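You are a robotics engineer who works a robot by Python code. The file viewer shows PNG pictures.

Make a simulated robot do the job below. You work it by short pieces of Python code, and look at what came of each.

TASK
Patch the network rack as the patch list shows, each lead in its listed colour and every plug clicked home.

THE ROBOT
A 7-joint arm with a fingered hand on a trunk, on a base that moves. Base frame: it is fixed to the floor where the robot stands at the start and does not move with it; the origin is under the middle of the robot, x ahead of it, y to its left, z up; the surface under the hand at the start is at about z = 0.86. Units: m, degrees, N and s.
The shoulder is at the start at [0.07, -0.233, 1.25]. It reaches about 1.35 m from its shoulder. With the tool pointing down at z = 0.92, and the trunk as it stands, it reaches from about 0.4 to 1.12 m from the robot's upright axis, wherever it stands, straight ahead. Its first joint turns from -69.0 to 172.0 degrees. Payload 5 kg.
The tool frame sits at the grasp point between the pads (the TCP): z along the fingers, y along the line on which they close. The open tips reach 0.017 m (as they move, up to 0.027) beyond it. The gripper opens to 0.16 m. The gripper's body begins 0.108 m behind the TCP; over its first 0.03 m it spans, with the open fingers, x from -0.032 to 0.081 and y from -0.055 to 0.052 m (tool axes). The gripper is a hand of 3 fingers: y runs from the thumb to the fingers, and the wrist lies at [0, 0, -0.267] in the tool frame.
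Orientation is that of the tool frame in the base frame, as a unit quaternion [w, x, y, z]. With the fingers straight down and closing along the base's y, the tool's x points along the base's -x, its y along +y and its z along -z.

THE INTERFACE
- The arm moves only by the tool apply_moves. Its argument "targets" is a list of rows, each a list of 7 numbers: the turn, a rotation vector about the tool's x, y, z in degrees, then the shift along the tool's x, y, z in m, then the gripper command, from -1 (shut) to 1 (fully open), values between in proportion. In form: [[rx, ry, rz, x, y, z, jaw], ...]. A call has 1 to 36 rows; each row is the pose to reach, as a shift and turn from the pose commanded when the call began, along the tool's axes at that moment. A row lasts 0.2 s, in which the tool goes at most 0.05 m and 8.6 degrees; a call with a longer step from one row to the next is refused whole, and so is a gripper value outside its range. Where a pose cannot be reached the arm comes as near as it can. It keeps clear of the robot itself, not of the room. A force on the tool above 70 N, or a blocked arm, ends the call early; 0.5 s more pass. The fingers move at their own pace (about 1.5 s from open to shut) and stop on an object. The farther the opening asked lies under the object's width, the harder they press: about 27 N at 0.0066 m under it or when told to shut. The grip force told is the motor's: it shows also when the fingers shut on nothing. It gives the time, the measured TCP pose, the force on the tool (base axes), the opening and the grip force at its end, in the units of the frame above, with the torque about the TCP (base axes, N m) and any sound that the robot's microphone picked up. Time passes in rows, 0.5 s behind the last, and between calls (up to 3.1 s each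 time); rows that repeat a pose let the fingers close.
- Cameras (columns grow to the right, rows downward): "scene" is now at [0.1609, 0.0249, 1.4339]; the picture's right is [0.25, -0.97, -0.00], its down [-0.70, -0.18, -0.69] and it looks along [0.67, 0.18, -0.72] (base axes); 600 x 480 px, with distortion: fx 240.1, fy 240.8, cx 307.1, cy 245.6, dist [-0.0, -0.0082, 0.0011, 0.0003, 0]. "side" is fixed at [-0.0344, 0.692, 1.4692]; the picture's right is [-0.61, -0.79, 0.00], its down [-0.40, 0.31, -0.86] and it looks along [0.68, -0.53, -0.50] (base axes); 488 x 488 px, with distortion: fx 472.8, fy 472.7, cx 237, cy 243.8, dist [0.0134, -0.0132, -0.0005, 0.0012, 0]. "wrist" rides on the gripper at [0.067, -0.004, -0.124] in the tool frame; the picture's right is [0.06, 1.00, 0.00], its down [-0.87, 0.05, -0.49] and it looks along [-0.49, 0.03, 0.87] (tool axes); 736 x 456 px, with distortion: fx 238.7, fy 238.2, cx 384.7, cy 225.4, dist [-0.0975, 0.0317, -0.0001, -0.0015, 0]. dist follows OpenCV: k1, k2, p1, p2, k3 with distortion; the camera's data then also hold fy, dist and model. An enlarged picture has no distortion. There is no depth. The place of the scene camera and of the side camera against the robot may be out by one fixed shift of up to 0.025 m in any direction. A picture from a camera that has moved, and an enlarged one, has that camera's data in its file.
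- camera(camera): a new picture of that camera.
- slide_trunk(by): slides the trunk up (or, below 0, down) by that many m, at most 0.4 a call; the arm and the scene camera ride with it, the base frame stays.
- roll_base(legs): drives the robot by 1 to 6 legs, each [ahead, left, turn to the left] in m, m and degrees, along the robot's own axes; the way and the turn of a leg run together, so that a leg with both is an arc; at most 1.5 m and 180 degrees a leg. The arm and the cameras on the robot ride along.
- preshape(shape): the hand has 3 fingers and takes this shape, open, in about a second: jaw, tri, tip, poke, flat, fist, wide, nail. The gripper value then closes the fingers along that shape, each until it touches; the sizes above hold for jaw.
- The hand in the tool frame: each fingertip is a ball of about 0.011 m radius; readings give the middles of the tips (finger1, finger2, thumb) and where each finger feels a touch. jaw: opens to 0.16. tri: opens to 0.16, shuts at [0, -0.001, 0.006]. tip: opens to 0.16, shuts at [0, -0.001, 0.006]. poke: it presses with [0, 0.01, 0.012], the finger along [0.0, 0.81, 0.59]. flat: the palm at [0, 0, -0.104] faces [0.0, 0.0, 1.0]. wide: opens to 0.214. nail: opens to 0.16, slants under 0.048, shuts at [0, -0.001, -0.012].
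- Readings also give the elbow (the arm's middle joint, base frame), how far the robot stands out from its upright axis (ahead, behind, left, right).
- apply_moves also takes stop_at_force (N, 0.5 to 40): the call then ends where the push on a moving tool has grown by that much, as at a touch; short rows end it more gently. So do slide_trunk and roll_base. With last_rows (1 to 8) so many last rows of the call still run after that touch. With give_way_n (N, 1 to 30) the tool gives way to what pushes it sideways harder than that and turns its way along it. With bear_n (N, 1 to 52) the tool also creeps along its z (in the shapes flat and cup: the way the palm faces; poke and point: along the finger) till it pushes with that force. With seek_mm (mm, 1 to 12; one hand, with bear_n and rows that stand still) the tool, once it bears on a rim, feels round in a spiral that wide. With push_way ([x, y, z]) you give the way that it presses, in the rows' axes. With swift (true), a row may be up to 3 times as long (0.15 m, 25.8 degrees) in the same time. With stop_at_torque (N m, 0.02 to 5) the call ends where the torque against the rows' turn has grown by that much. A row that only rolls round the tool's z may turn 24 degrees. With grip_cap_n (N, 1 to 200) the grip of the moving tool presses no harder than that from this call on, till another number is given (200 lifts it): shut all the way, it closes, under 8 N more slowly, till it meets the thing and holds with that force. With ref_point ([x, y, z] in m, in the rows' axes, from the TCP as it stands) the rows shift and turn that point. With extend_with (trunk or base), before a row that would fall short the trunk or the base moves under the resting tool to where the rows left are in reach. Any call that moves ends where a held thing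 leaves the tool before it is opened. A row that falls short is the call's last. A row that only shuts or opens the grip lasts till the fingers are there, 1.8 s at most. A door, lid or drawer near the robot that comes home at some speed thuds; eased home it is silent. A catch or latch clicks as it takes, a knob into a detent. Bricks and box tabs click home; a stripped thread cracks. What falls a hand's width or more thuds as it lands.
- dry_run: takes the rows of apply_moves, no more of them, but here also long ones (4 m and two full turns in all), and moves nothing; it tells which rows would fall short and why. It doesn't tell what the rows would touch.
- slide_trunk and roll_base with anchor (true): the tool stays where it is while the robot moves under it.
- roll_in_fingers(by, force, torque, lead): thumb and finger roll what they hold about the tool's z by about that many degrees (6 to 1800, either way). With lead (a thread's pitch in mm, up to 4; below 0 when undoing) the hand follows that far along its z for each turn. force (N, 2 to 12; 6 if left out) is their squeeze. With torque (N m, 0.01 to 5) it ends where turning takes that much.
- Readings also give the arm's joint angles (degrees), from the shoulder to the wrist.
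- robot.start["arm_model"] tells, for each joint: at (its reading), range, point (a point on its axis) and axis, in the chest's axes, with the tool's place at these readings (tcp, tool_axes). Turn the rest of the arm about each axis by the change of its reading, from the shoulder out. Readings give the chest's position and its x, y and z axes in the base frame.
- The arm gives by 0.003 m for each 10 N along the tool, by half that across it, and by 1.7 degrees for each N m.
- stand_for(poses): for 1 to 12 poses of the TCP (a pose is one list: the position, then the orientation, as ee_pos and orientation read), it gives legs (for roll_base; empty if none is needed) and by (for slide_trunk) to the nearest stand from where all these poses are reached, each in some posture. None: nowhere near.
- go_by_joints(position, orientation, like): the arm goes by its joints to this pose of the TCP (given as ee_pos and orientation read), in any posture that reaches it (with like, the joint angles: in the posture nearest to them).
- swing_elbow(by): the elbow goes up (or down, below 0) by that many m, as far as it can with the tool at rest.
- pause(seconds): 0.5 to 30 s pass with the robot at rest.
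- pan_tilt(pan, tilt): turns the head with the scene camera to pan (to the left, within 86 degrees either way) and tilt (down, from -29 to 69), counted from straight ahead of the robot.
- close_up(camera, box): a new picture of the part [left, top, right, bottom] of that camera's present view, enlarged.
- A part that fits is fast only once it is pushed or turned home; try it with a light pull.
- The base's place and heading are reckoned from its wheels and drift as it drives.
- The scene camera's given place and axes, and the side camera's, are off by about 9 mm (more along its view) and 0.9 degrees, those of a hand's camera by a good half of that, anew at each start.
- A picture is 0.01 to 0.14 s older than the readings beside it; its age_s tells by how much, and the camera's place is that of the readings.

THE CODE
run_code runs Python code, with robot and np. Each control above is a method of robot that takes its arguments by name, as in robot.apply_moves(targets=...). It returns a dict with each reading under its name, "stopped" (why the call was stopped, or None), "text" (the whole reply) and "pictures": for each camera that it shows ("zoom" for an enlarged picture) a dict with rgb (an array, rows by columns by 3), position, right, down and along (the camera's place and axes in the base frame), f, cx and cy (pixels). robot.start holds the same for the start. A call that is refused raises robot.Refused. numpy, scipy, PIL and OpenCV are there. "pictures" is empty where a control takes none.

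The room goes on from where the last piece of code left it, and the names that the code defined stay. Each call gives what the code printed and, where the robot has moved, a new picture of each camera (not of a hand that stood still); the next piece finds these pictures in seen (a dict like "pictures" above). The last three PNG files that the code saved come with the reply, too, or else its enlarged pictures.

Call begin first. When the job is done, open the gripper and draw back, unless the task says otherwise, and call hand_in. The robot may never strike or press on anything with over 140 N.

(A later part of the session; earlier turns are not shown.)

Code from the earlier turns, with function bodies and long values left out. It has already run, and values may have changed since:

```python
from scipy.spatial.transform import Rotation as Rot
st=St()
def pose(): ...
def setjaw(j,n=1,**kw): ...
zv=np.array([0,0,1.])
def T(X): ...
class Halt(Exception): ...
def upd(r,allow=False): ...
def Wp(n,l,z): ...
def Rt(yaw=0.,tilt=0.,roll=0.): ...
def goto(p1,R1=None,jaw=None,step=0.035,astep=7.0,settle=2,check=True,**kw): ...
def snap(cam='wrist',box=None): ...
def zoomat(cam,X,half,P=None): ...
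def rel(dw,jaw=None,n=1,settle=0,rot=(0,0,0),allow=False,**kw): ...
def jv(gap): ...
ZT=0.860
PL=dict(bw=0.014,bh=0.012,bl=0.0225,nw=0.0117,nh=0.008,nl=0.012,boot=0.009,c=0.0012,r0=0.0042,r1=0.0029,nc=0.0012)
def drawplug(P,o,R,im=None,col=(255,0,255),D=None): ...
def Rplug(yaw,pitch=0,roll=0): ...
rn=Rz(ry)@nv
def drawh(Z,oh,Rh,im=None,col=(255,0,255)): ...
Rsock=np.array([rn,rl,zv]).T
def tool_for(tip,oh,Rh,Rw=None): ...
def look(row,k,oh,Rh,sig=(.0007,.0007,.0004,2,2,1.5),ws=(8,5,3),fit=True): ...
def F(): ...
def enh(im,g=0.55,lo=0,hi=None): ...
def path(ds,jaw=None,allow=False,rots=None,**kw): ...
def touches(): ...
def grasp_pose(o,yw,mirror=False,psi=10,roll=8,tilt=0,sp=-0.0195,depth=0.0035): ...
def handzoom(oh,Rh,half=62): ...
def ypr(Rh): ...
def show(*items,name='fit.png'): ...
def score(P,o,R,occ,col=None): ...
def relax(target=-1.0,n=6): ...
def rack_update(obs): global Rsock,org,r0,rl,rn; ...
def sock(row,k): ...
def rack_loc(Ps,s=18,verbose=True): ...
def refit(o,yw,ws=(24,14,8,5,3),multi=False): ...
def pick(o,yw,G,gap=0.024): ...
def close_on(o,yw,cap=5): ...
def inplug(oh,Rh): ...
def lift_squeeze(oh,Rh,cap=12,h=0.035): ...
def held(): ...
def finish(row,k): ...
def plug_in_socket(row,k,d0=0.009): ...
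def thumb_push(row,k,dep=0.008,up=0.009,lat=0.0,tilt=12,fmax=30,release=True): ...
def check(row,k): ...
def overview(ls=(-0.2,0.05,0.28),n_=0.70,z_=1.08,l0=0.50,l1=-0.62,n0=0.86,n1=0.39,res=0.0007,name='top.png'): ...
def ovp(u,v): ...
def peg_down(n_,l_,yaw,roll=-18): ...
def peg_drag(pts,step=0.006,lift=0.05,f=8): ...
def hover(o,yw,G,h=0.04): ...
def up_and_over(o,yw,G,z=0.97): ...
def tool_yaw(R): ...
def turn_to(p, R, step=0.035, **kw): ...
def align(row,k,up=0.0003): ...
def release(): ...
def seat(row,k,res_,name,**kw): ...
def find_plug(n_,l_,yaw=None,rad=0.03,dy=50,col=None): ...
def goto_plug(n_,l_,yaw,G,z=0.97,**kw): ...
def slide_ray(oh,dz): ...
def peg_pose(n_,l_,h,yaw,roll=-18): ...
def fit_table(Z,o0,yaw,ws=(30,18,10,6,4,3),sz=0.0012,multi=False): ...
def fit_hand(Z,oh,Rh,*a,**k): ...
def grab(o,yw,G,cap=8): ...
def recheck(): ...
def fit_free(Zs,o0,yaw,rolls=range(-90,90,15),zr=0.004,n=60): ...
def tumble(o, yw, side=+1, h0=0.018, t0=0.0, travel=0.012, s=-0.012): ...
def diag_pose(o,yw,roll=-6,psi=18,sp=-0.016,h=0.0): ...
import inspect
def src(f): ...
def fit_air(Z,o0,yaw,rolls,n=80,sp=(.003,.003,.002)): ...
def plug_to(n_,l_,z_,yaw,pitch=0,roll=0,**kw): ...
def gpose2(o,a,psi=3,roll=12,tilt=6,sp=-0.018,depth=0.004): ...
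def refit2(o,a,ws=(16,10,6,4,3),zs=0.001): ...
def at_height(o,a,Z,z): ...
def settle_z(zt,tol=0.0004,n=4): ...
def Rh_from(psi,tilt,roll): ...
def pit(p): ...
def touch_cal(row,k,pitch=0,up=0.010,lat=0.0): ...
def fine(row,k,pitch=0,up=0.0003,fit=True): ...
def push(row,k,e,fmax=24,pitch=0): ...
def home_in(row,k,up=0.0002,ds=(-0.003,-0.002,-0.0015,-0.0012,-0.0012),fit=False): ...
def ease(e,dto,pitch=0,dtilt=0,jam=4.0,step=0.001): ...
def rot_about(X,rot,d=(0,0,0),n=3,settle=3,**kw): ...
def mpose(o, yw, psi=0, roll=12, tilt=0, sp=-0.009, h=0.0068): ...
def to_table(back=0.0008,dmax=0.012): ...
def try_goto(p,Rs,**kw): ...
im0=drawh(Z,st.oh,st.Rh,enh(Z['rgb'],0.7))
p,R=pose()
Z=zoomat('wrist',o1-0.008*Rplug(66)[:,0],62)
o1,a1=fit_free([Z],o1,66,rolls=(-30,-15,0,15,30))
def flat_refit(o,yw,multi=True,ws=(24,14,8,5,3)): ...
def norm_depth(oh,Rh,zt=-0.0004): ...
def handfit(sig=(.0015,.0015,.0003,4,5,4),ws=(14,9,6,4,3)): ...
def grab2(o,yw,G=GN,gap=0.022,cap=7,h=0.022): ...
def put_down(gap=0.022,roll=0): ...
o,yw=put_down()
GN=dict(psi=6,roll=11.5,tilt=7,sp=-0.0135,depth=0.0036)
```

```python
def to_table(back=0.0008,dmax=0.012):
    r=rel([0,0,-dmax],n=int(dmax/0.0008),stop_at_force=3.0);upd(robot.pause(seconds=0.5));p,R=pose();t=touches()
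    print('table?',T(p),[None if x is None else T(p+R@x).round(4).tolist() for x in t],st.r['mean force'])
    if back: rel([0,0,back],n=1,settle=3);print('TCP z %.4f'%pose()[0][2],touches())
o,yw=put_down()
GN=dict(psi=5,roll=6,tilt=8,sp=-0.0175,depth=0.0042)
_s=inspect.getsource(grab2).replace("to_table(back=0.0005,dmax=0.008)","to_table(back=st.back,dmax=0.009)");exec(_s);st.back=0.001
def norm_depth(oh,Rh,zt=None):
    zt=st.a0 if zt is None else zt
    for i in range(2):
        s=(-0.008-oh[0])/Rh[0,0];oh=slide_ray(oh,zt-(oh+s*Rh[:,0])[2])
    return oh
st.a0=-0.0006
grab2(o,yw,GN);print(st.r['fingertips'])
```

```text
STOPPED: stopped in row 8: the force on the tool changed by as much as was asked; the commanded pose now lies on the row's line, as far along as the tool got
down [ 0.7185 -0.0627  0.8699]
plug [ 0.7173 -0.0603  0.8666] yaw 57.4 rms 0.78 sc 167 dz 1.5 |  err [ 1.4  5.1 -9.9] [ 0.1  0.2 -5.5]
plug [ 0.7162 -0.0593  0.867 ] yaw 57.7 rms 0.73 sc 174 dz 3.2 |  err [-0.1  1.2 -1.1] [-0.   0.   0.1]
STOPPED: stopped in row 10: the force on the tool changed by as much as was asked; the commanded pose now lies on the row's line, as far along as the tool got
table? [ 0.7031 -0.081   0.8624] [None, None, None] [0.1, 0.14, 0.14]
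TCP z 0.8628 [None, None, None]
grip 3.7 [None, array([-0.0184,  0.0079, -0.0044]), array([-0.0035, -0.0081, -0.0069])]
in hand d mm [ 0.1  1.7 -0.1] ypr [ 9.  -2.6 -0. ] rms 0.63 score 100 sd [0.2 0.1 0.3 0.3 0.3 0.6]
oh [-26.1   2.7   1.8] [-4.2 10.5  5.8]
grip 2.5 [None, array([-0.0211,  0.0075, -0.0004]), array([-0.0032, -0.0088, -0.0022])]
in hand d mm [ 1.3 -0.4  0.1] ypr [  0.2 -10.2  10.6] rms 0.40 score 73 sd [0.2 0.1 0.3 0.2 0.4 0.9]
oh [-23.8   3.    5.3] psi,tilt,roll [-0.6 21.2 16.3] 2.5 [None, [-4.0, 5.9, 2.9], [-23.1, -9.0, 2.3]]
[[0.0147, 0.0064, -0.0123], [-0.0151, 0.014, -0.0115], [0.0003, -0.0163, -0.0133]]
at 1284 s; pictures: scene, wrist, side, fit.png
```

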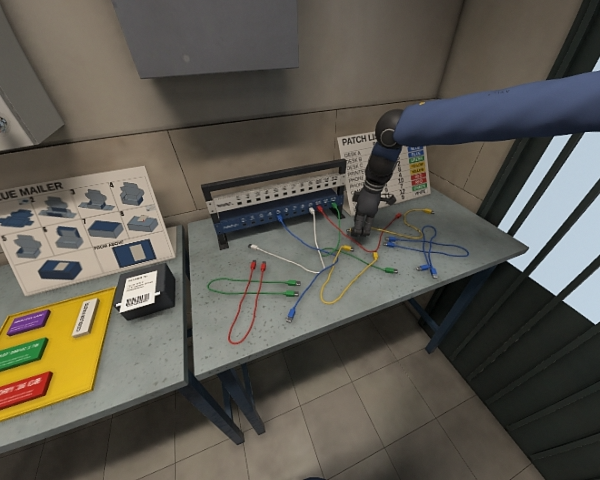

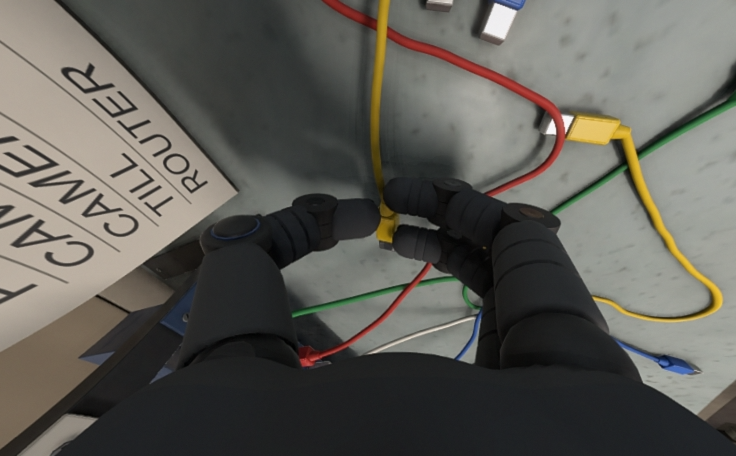

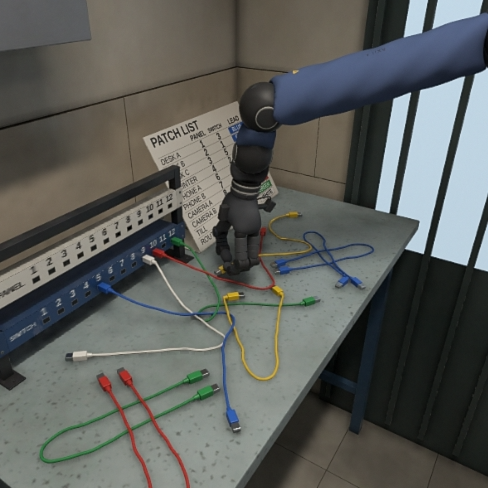

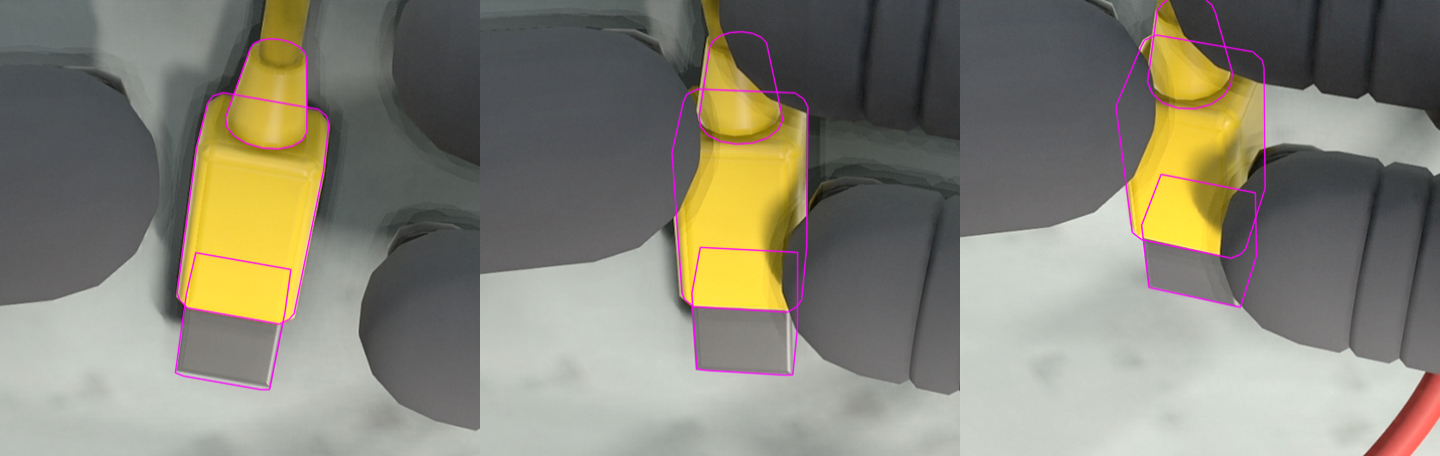

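```python
def put_down(gap=0.022,roll=0,keep=False):
    p,R=pose();oc=T(p+R@st.oh);d=T(R@st.Rh[:,0]);yw=np.degrees(np.arctan2(d[1],d[0]))
    if keep: goto([p[0],p[1],0.870],R,step=0.008,settle=3,stop_at_force=3)
    else: plug_to(oc[0],oc[1],0.873,yw,0,roll,step=0.008,settle=3,stop_at_force=3)
    rel([0,0,-0.007 if not keep else -0.005],n=8,stop_at_force=2.2);p,R=pose();o=p+R@st.oh;print('down',T(o))
    setjaw(jv(0.016),n=2);upd(robot.pause(seconds=0.6));setjaw(jv(gap),n=1);rel([0,0,0.015],n=4,settle=1);o[2]=ZT+0.006;return o,yw
o,yw=put_down(keep=True)
GN=dict(psi=5,roll=7,tilt=9,sp=-0.015,depth=0.0042);st.back=0.0012
grab2(o,yw,GN);print(st.r['fingertips'])
```

```text
STOPPED: stopped in row 8: the force on the tool changed by as much as was asked; the commanded pose now lies on the row's line, as far along as the tool got
down [ 0.7116 -0.0575  0.8654]
plug [ 0.7142 -0.0559  0.867 ] yaw 63.8 rms 0.71 sc 167 dz 2.6 |  err [  3.6  -0.4 -10.9] [-0.2 -0.1 -3. ]
plug [ 0.7154 -0.0569  0.867 ] yaw 64.0 rms 0.72 sc 177 dz 3.3 |  err [-0.1 -0.8 -0.6] [-0.3 -0.2 -0.2]
STOPPED: stopped in row 7: the force on the tool changed by as much as was asked; the commanded pose now lies on the row's line, as far along as the tool got
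table? [ 0.7037 -0.0751  0.8646] [[0.6729, -0.086, 0.8604], None, None] [-0.25, 0.18, 0.31]
TCP z 0.8648 [None, None, None]
grip 4.9 [array([ 0.0087,  0.0022, -0.0015]), array([-0.013 ,  0.0042, -0.0037]), array([ 0.0016, -0.0088, -0.0066])]
in hand d mm [-2.1  1.2 -0.1] ypr [ 3.9 -2.5  0.2] rms 0.68 score 94 sd [0.2 0.  0.3 0.2 0.3 0.6]
oh [-21.8  -0.2   2.9] [ 1.3 11.8  7.1]
grip 7.6 [array([ 0.0088,  0.0018, -0.0005]), array([-0.009 ,  0.0057, -0.0021]), array([-0.001 , -0.0086, -0.0039])]
in hand d mm [ 0.5  0.4 -0.1] ypr [-0.9 -2.4  0.9] rms 0.32 score 93 sd [0.2 0.  0.3 0.1 0.3 0.5]
oh [-20.4  -0.    2.6] psi,tilt,roll [ 2.4 14.1  8.1] 7.6 [[-29.1, 1.0, -4.4], [-12.3, 5.8, 0.9], [-20.4, -8.5, 2.7]]
[[0.0151, 0.0092, -0.0099], [-0.0156, 0.0127, -0.0111], [0.0001, -0.0163, -0.0132]]
at 1308 s; pictures: scene, wrist, side, fit.png
```

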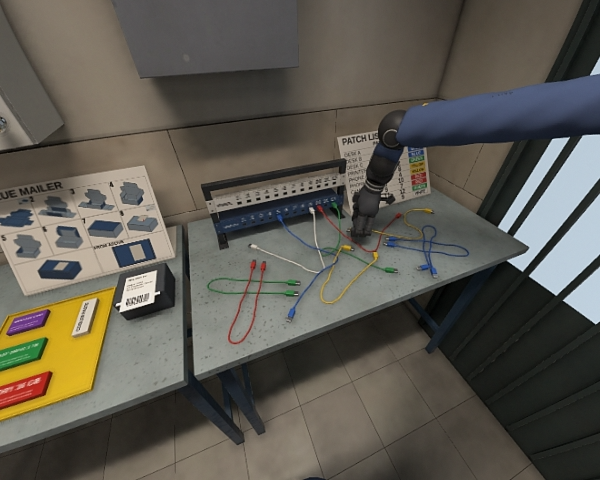

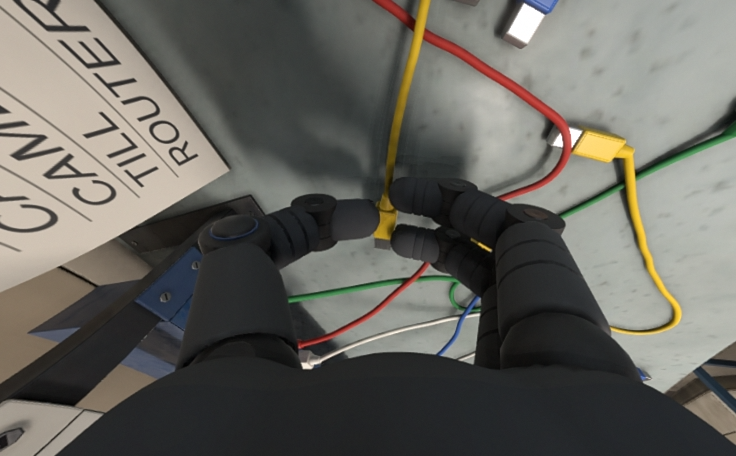

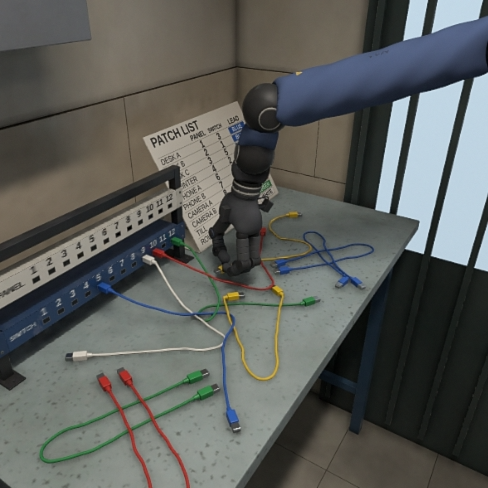

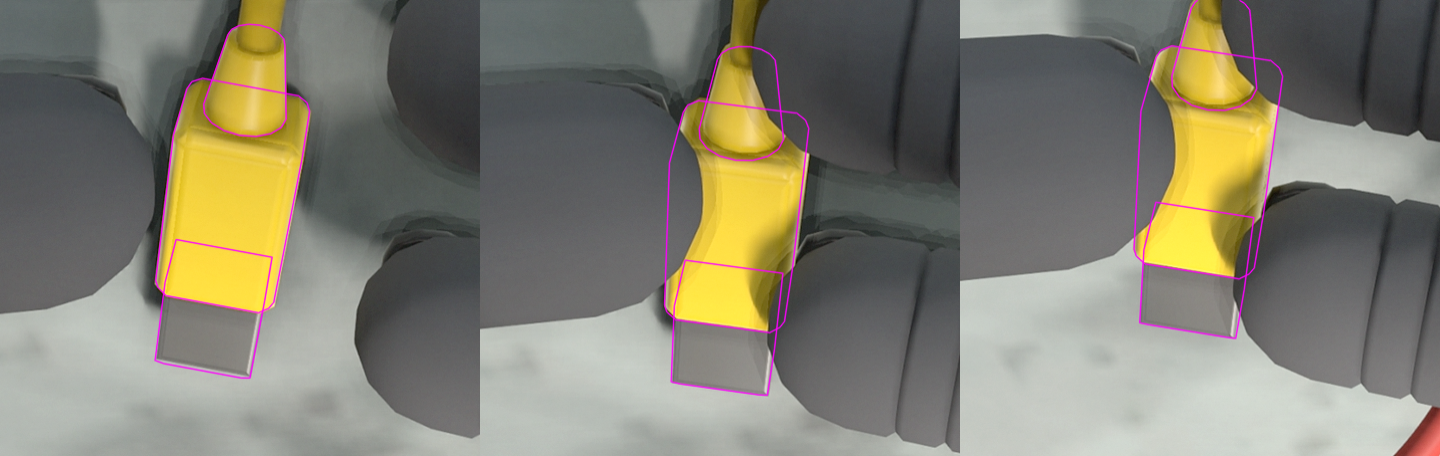

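```python
st.a0=0.0006;st.oh=norm_depth(st.oh,st.Rh)
c=T(sock('S',8))
plug_to(0.705,-0.04,0.935,62,0,0,step=0.012,astep=4,settle=0);held()
plug_to(0.71,0.07,0.948,45,0,0,step=0.012,astep=4,settle=1);held();print(touches())
plug_to(0.735,c[1],0.950,20,0,0,step=0.01,astep=4,settle=0);held()
plug_to(0.775,c[1],0.944,0,0,0,step=0.01,astep=4,settle=2);upd(robot.pause(seconds=1));print(touches())
show(handfit())
```

```text
[array([ 0.0094,  0.0016, -0.0008]), array([-0.0084,  0.0061, -0.0009]), array([-0.0021, -0.0087, -0.0037])]
[array([ 0.0089,  0.0019, -0.001 ]), array([-0.0094,  0.0049, -0.0014]), array([-0.0016, -0.0088, -0.0034])]
in hand d mm [ 0.4 -0.2  0. ] ypr [0.5 0.8 1.4] rms 0.55 score 93 sd [0.2 0.1 0.3 0.1 0.3 0.6]
oh [-20.9   0.    3.7] psi,tilt,roll [ 2.2 13.3  9.5] 7.0 [[-30.1, 1.4, -2.6], [-12.4, 5.2, 1.5], [-20.4, -8.4, 3.8]]
at 1318 s; pictures: scene, wrist, side, fit.png
```

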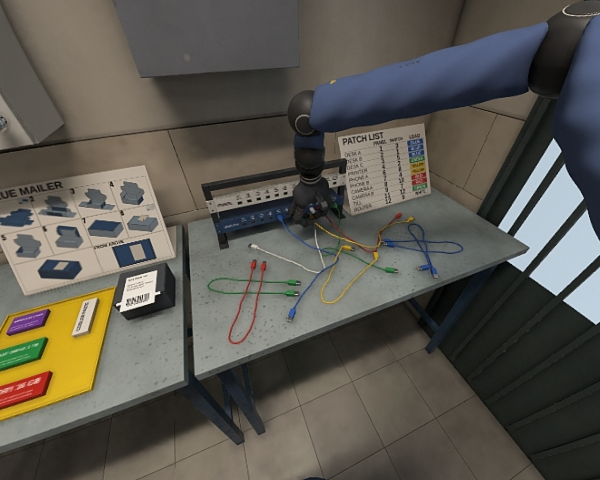

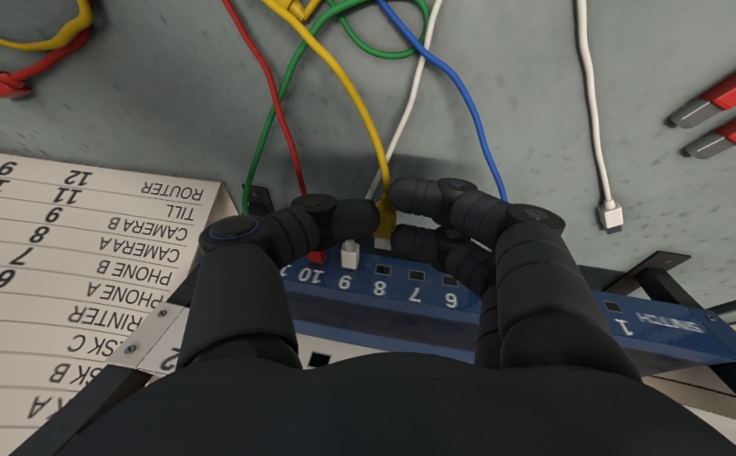

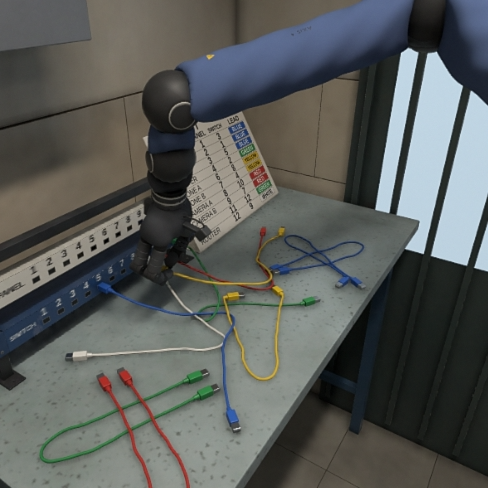

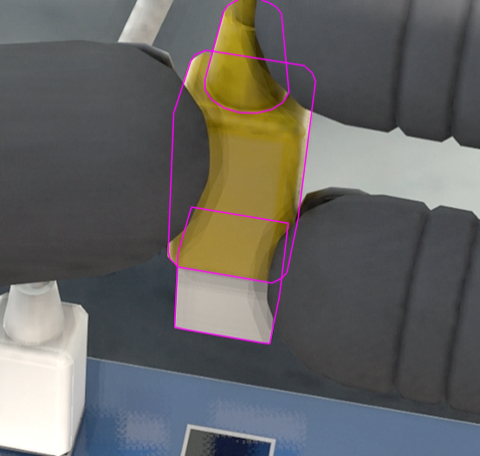

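```python
dd=touch_cal('S',8,0);imc=st.im1;print(touches())
st.oh=st.oh+dd*0.8;st.a0=(st.oh+(-0.008-st.oh[0])/st.Rh[0,0]*st.Rh[:,0])[2];print('a0',st.a0)
def near(row,k,pitch=0):
    p1,R1=tool_for(sock(row,k)-rn*0.006,st.oh,st.Rh,pit(pitch));goto(p1,R1,step=0.006,settle=3,stop_at_force=3);upd(robot.pause(seconds=0.6))
    return home_in(row,k,ds=(-0.003,-0.002,-0.0015,-0.0015),fit=True)
e=near('S',8);show(imc,st.im2);print(touches(),F())
```

```text
-3.7:0.5 -3.7:0.3 -3.7:0.2 -3.4:0.4 -3.4:0.4 -1.2:0.2 -1.2:0.1 -1.2:0.2 0.5:0.3 -0.8:0.3 0.9:-0.3 0.9:-3.7 [-3.7  0.2  0.3]
rack n=2 dt [-0.9  0.1  0.2] rms 0.06 | tip-socket (in,left,up) mm [ 0.34 -0.21  8.29] ypr [ 0.2 -0.1 -0.2]
tip correction (n,l,z) mm [ 0.03 -0.   -0.03]
[array([ 0.0092,  0.002 , -0.0004]), array([-0.0096,  0.0058, -0.001 ]), array([-0.0022, -0.0086, -0.0033])]
a0 0.0006229526409327083
rack n=3 dt [-0.5 -0.5  0.3] rms 0.02 | in hand d mm [-0.   0.2  0. ] ypr [-0.3 -0.2 -0.4] rms 0.42 score 77 sd [0.1 0.1 0.1 0.3 0.3 0.7]
tip-socket (in,left,up) mm [-7.44  0.43  0.51] ypr [-0.2 -0.3 -0.5]
rack n=3 dt [-0.6 -0.2  0. ] rms 0.03 | in hand d mm [-0.  0.  0.] ypr [-0.1  0.  -0.2] rms 0.39 score 80 sd [0.1 0.1 0.1 0.3 0.3 0.6]
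tip-socket (in,left,up) mm [-2.4   1.14 -0.14] ypr [-0.3 -0.3 -0.7]
rack n=3 dt [-0.5 -0.3  1. ] rms 0.03 | in hand d mm [-0.  0.  0.] ypr [-0.2 -0.  -0.2] rms 0.42 score 80 sd [0.1 0.1 0.1 0.3 0.3 0.6]
tip-socket (in,left,up) mm [-2.2   0.18 -0.91] ypr [-0.5 -0.2 -0.9]
rack n=3 dt [-0.  -1.   1.1] rms 0.02 | in hand d mm [0. 0. 0.] ypr [ 0.  -0.  -0.1] rms 0.40 score 78 sd [0.1 0.1 0.1 0.3 0.3 0.6]
tip-socket (in,left,up) mm [-1.13 -0.15  0.72] ypr [-0.5 -0.2 -1.1]
[array([ 0.0092,  0.0021, -0.001 ]), array([-0.0094,  0.0056, -0.0006]), array([-0.0018, -0.0091, -0.0037])] [ 0.2 -0.3 -0.1]
at 1351 s; pictures: scene, wrist, side, fit.png
```

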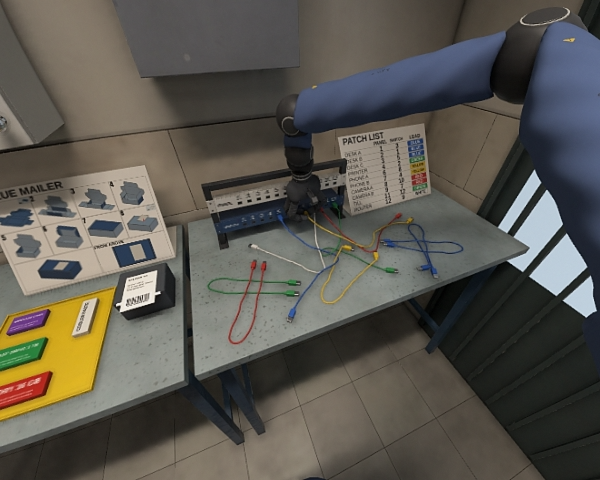

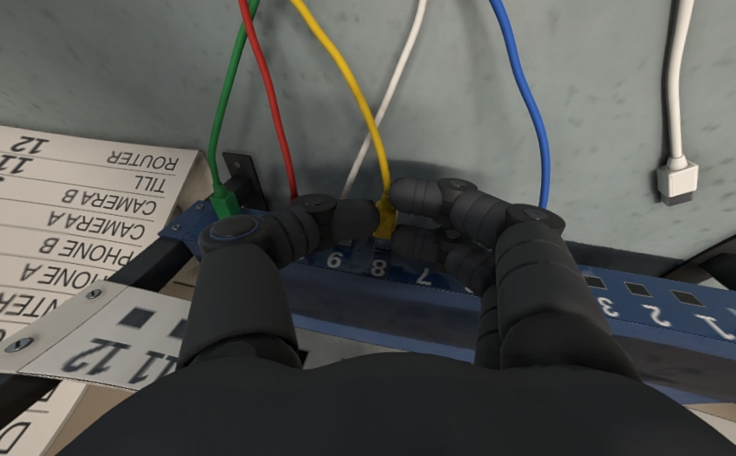

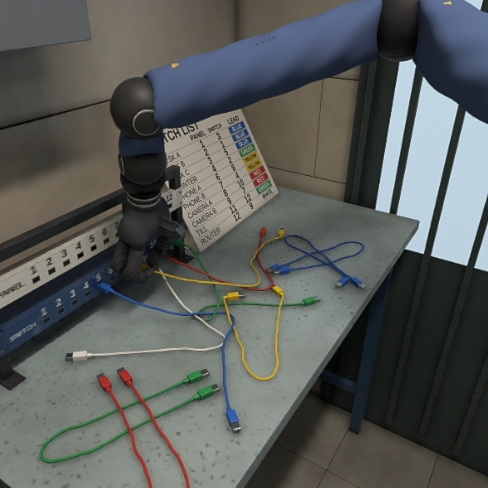

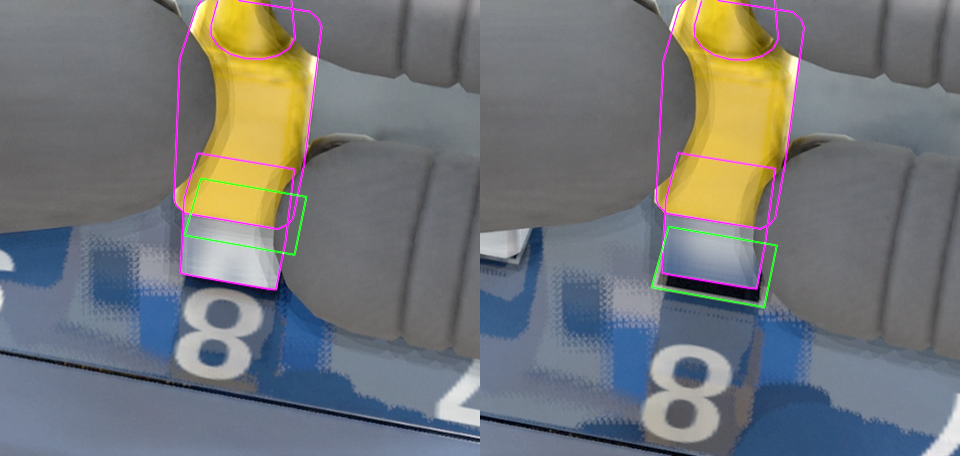

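```python
res_=push('S',8,e);print(res_,touches(),F())
W=snap();Z=zoomat('wrist',sock('S',8)-rn*0.015,62,W);show(enh(Z['rgb'],0.7))
```

```text
>> heard: snap
0.2:[-0.2, -0.0, 0.1] 1.1:[-0.4, 0.4, -0.1] 2.4:[-0.8, 0.3, -0.3] 3.9:[-1.5, -1.4, 0.8] 3.8:[-3.1, -0.6, 0.7] 6.7:[-2.6, -0.5, 1.0] 7.2:[-3.7, -0.2, 1.3] 8.7:[-6.3, 1.6, -0.6] 9.0:[-7.7, 2.3, -1.2] 9.0:[-9.3, -0.8, 1.1] 8.8:[-12.5, -0.3, 1.8] 11.0:[-10.2, -1.6, 0.8] 12.3:[-11.0, -1.0, 1.4]
snapped True dmax 11.2 [[-29.6, 0.7, -2.9], [-7.6, 6.0, 3.5], [-19.7, -8.5, 2.4]] 25.4
snap [array([ 0.0085,  0.0016, -0.0005]), array([-0.0146,  0.0057, -0.0022]), array([-0.002 , -0.0084, -0.002 ])] [-11.   -1.    1.4]
at 1364 s; pictures: scene, wrist, side, fit.png
```

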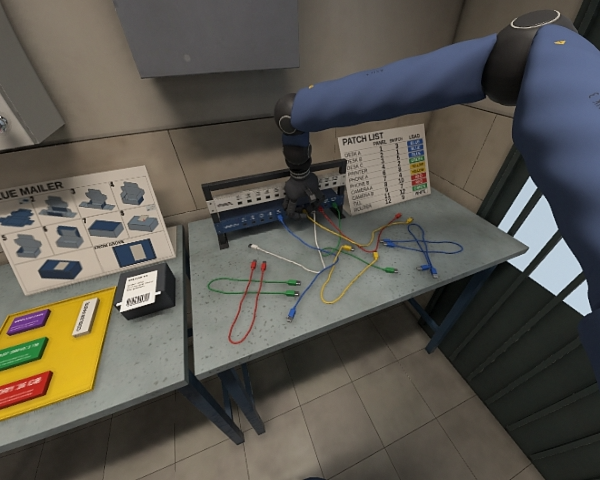

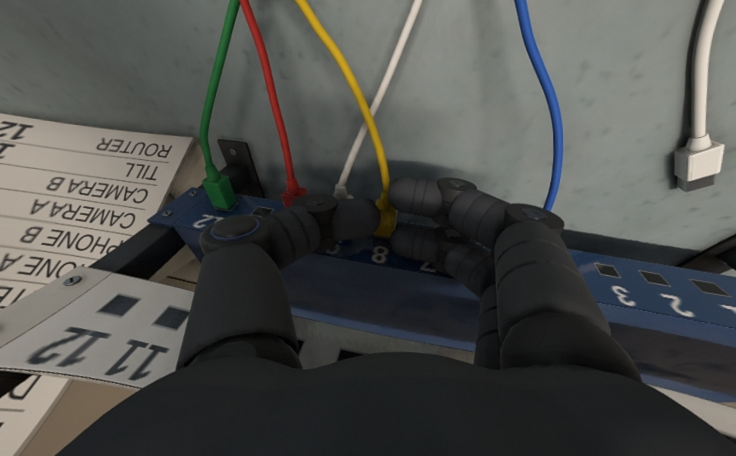

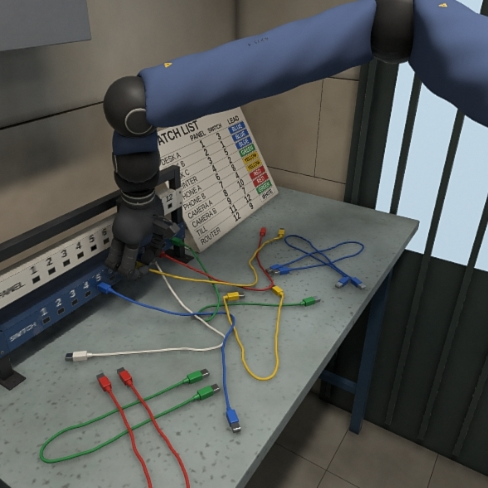

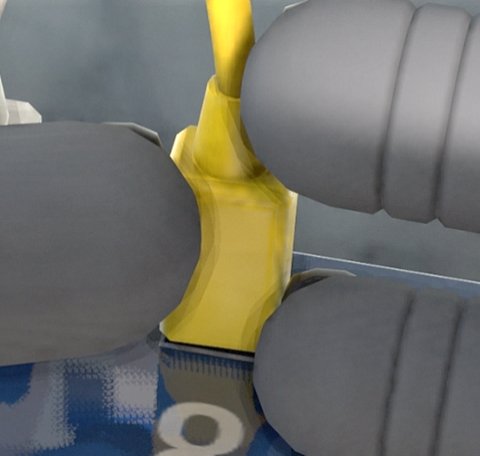

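```python
seat('S',8,res_,'yellow Y2')
```

```text
force [-0.3 -0.8  1.8]
rack n=9 dt [-1.1  0.4  0.3] rms 0.09 | depth 13.4 [-0.0329  0.1209] [ 1.2  1.3 -0.1] rms 0.80
OK {'S12': 'green G2', 'S10': 'red R2', 'S5': 'blue B1', 'S9': 'white', 'S8': 'yellow Y2'}
at 1378 s; pictures: scene, wrist, side, fit.png
```

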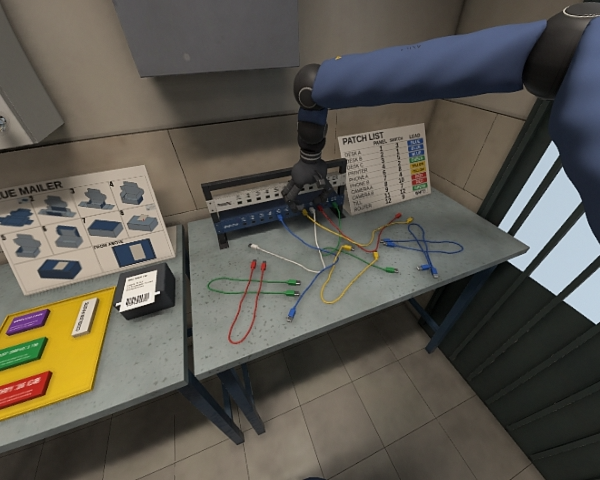

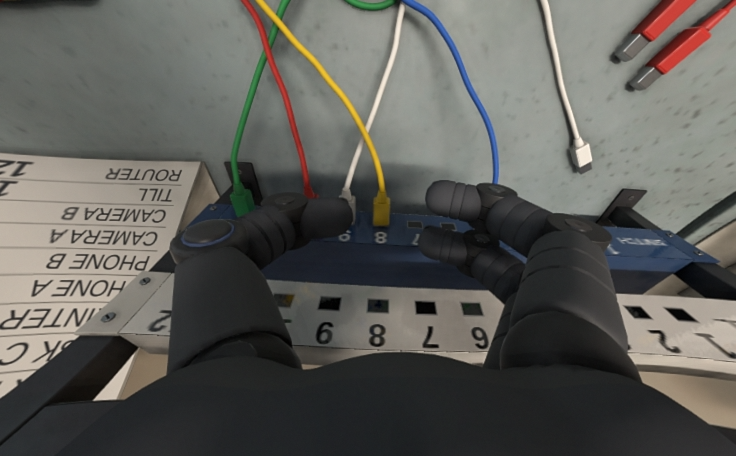

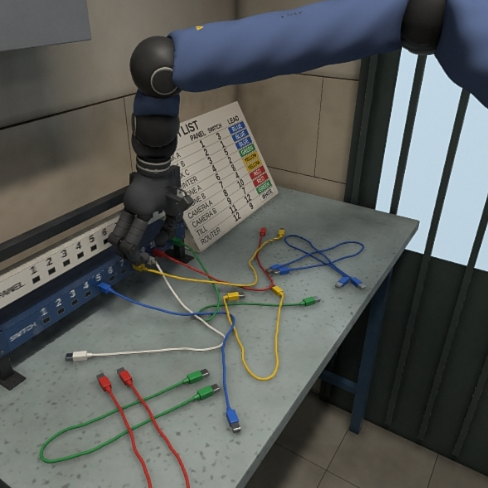

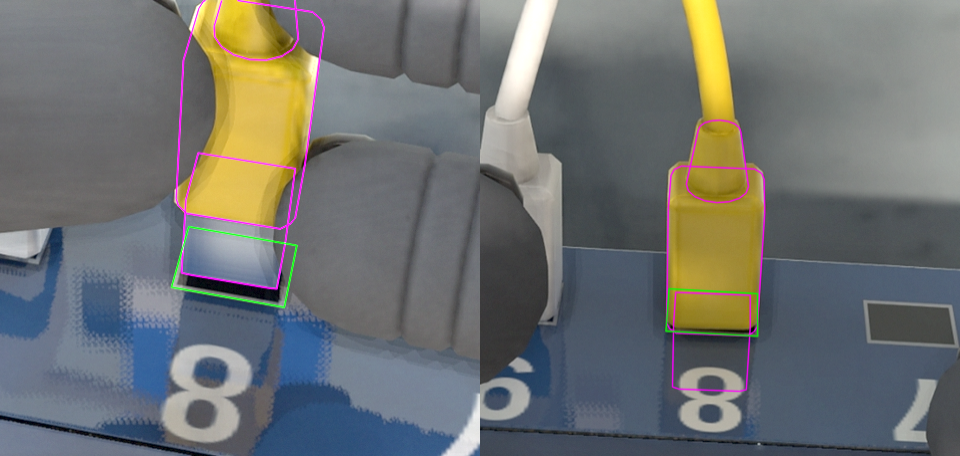

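```python
setjaw(jv(0.0075),n=2,grip_cap_n=5);upd(robot.pause(seconds=1));print(st.r['fingertips'])
oh0=np.array([-0.021,0,0.0037])
def dry(row,k,psi,tilt,roll,dmax=0.009):
    Rh=Rh_from(psi,tilt,roll);p1,R1=tool_for(sock(row,k)-rn*0.022+zv*0.004,oh0,Rh);goto(p1,R1,step=0.012,settle=1,stop_at_force=4)
    p1,R1=tool_for(sock(row,k)-rn*0.008,oh0,Rh);goto(p1,R1,step=0.005,settle=3,stop_at_force=3);upd(robot.pause(seconds=0.5))
    _,_,e,a,im=look(row,k,oh0,Rh,fit=False);rel(Rsock@[0.002,-e[1],-e[2]],n=2,settle=3);log=[]
    for i in range(12):
        p,R=pose();e_=Rsock.T@(p+R@(oh0+Rh[:,0]*PL['nl'])-sock(row,k));f=F();t=touches()
        log.append('%.1f/%.1f:%s'%(e_[0]*1000,e_[2]*1000,f.tolist()))
        if np.linalg.norm(f)>1.8 or e_[0]>dmax: break
        rel(rn*0.002,n=2,settle=3)
    print(roll,' '.join(log),t);rel(-rn*0.02,n=4,settle=0)
for r_ in(8,5): dry('S',7,2,13,r_)
```

```text
[[0.0143, 0.0146, -0.0116], [-0.0152, 0.0131, -0.0126], [-0.0001, -0.0154, -0.0132]]
rack n=4 dt [-0.4 -0.5  0.4] rms 0.04 | tip-socket (in,left,up) mm [-10.08   0.14   0.16] ypr [-0.3  0.3  0.2]
8 -7.3/-0.2:[-0.1, -0.0, 0.0] -5.2/-0.3:[-0.2, 0.1, 0.1] -2.8/0.8:[-0.1, 0.0, -0.4] -1.3/1.3:[-0.2, 0.3, 0.1] 0.7/-1.0:[-0.4, 0.1, -0.4] 3.3/-0.3:[-0.0, -0.2, -0.0] 5.9/-0.0:[-0.2, 0.0, -0.3] 6.8/-1.3:[-0.4, -0.1, -0.1] 8.7/0.2:[0.1, 0.1, -0.4] 11.5/0.1:[0.1, -0.2, -0.0] [None, None, None]
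rack n=4 dt [-0.8 -0.4 -0.3] rms 0.02 | tip-socket (in,left,up) mm [-9.57  1.64 -0.22] ypr [ 0.2 -0.1 -0.1]
5 -7.9/-1.1:[-0.2, 0.1, 0.3] -4.3/-1.1:[-0.0, 0.0, 0.2] -4.2/-2.0:[-0.0, 0.1, -0.2] -1.4/-1.7:[0.2, -0.4, -0.1] 1.5/-0.4:[0.3, -0.1, 0.1] 4.7/-1.9:[0.0, 0.3, 0.1] 4.7/-1.0:[-0.2, -0.0, -0.1] 7.5/-1.6:[0.0, 0.1, 0.3] 9.7/-1.3:[-0.2, -0.2, 0.2] [None, None, None]
at 1413 s; pictures: scene, wrist, side, 1745_zoom.png, 1761_zoom.png, 1762_zoom.png
```

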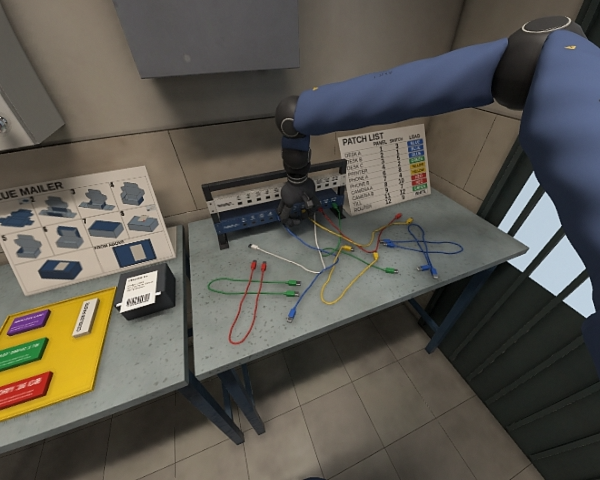

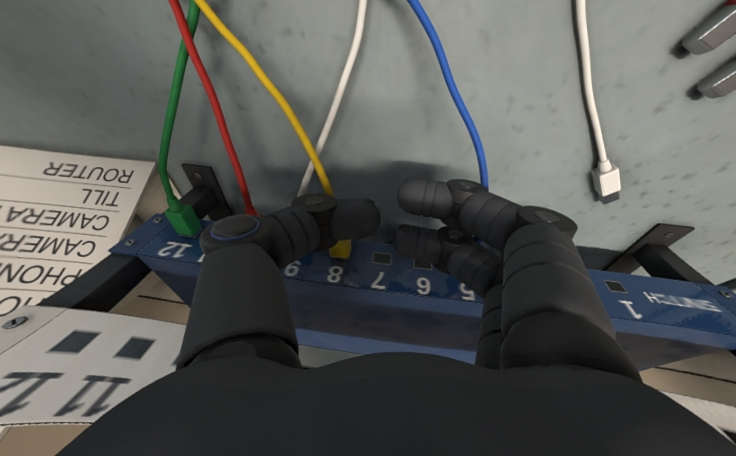

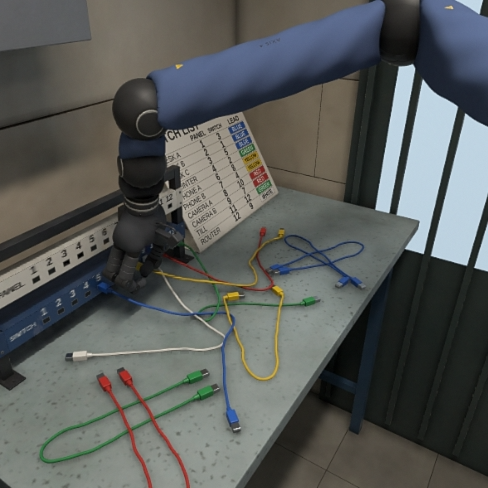

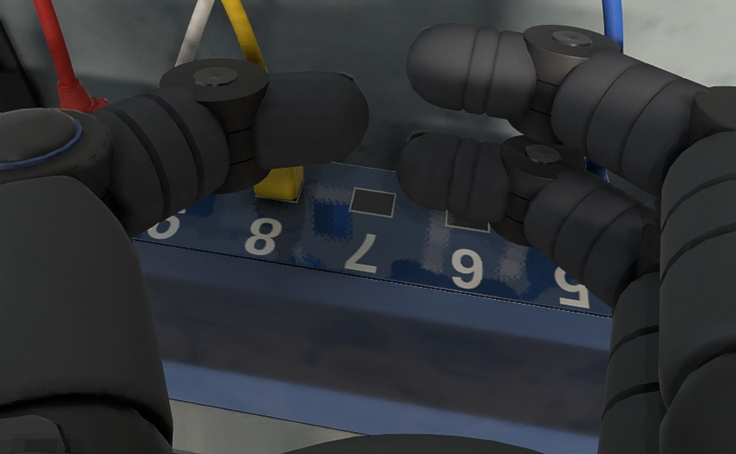

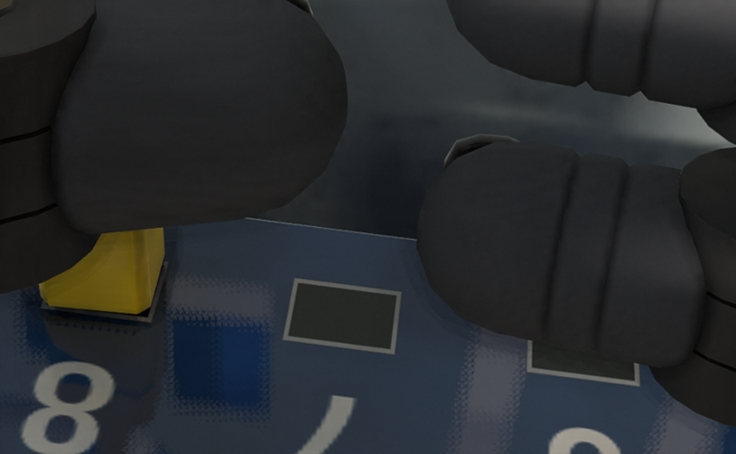

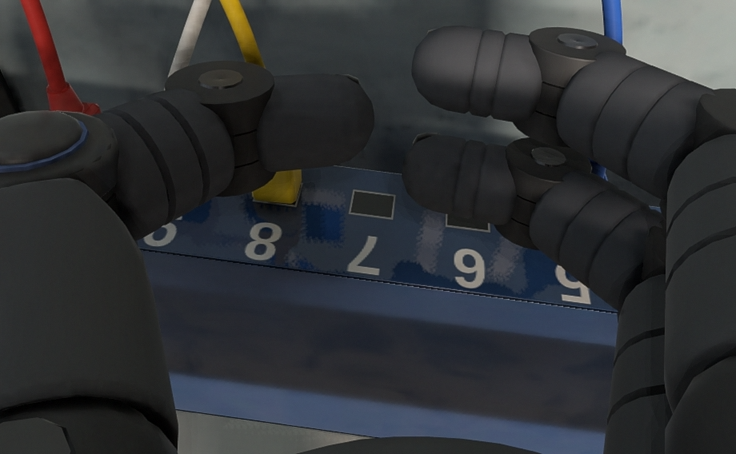

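```python
rel(Rsock@[-0.04,0,0.04],n=4,settle=0,jaw=jv(0.03))
st.col='white';st.a0=0.0006
goto(Wp(0.73,0.26,0.97),Rt(35,9,5),jaw=jv(0.046),settle=3);upd(robot.pause(seconds=0.8))
o,yw=find_plug(0.77,0.285,40,rad=0.03)
Z=zoomat('wrist',o-0.008*Rplug(yw)[:,0],62);o1,a1=fit_free([Z],o,yw,rolls=(-20,0,20))
show(drawplug(Z,o1,Rplug(*a1),enh(Z['rgb'],0.8)))
```

```text
found [0.7908 0.2904 0.866 ] 42 0.55
121 [0.7887 0.2881 0.8687] [40.6 -4.9  0.6] 0.41
111 [0.7897 0.2887 0.868 ] [41.4  1.7  1.6] 0.33
106 [0.7893 0.2878 0.8685] [ 39.7  -2.6 -15.2] 0.82
at 1417 s; pictures: scene, wrist, side, fit.png
```

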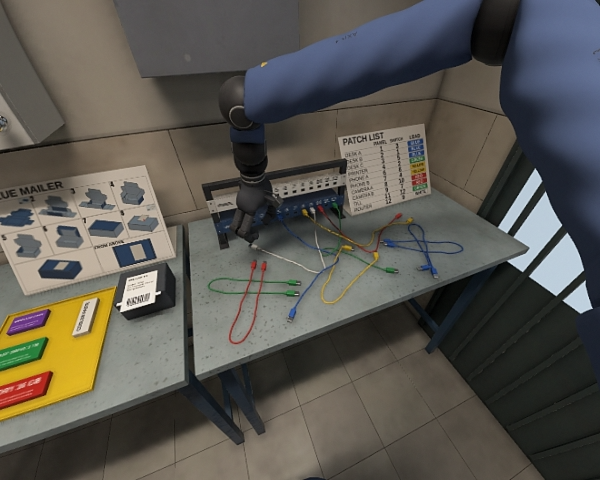

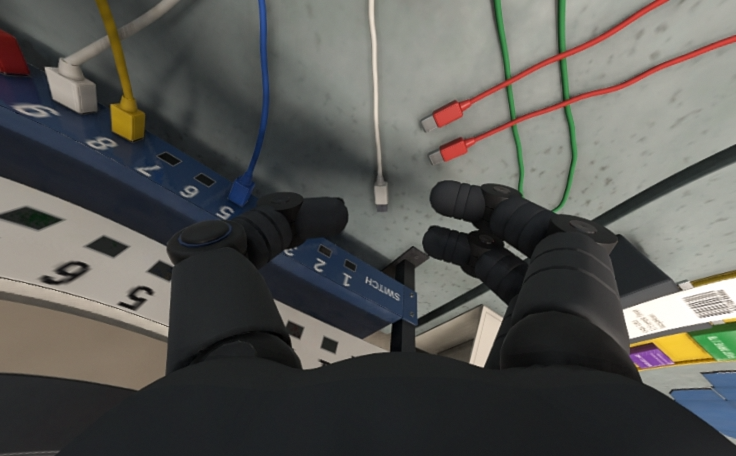

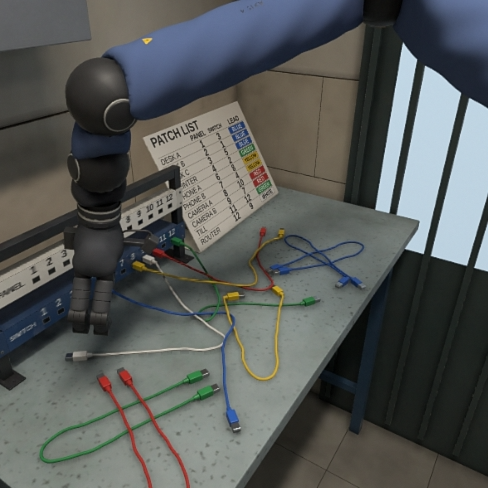

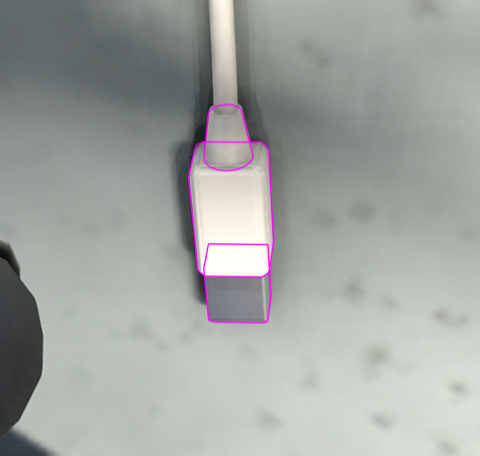

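```python
o=at_height(o1,a1,Z,0.8665);yw=40.8
Gw=dict(GN);Gw['psi']=-7
p,R=grasp_pose(o,yw,**Gw);goto([p[0],p[1],0.96],R,jaw=jv(0.022),settle=2,grip_cap_n=5)
goto([p[0],p[1],0.90],R,step=0.01,settle=2,stop_at_force=4)
grab2(o,yw,Gw)
```

```text
plug [0.7891 0.2887 0.8667] yaw 41.1 rms 0.57 sc 180 dz 1.8 |  err [ -1.2   1.2 -11.9] [0.1 0.  0.7]
plug [0.7889 0.2896 0.8667] yaw 41.1 rms 0.58 sc 184 dz 1.8 |  err [ 0.1 -0.4 -0.4] [-0.  -0.2 -0.3]
STOPPED: stopped in row 8: the force on the tool changed by as much as was asked; the commanded pose now lies on the row's line, as far along as the tool got
table? [0.7709 0.2762 0.8638] [[0.7399, 0.2848, 0.8604], None, None] [-0.34, -0.37, 2.19]
TCP z 0.8650 [array([ 0.0203,  0.0246, -0.0017]), None, None]
grip 4.5 [array([ 0.0091,  0.0032, -0.0016]), array([-0.0096,  0.0058, -0.003 ]), array([-0.0023, -0.0081, -0.0046])]
in hand d mm [-0.3  1.7 -0.4] ypr [-10.8  -1.9  -1.6] rms 0.64 score 107 sd [0.2 0.  0.3 0.1 0.3 0.6]
oh [-22.   -0.9   2.2] [ 3.7 11.   5.3]
grip 6.8 [None, array([-0.0099,  0.0069, -0.0011]), array([-0.0076, -0.0067, -0.0027])]
in hand d mm [ 1.1  0.9 -0. ] ypr [-1.   4.  -3.6] rms 0.29 score 56 sd [0.4 0.1 0.3 0.2 0.9 1.1]
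oh [-22.1  -0.5   2.4] psi,tilt,roll [4.3 7.3 1.3] 6.8 [None, [-13.1, 6.6, 1.8], [-14.6, -7.2, 3.4]]
at 1437 s; pictures: scene, wrist, side, fit.png
```

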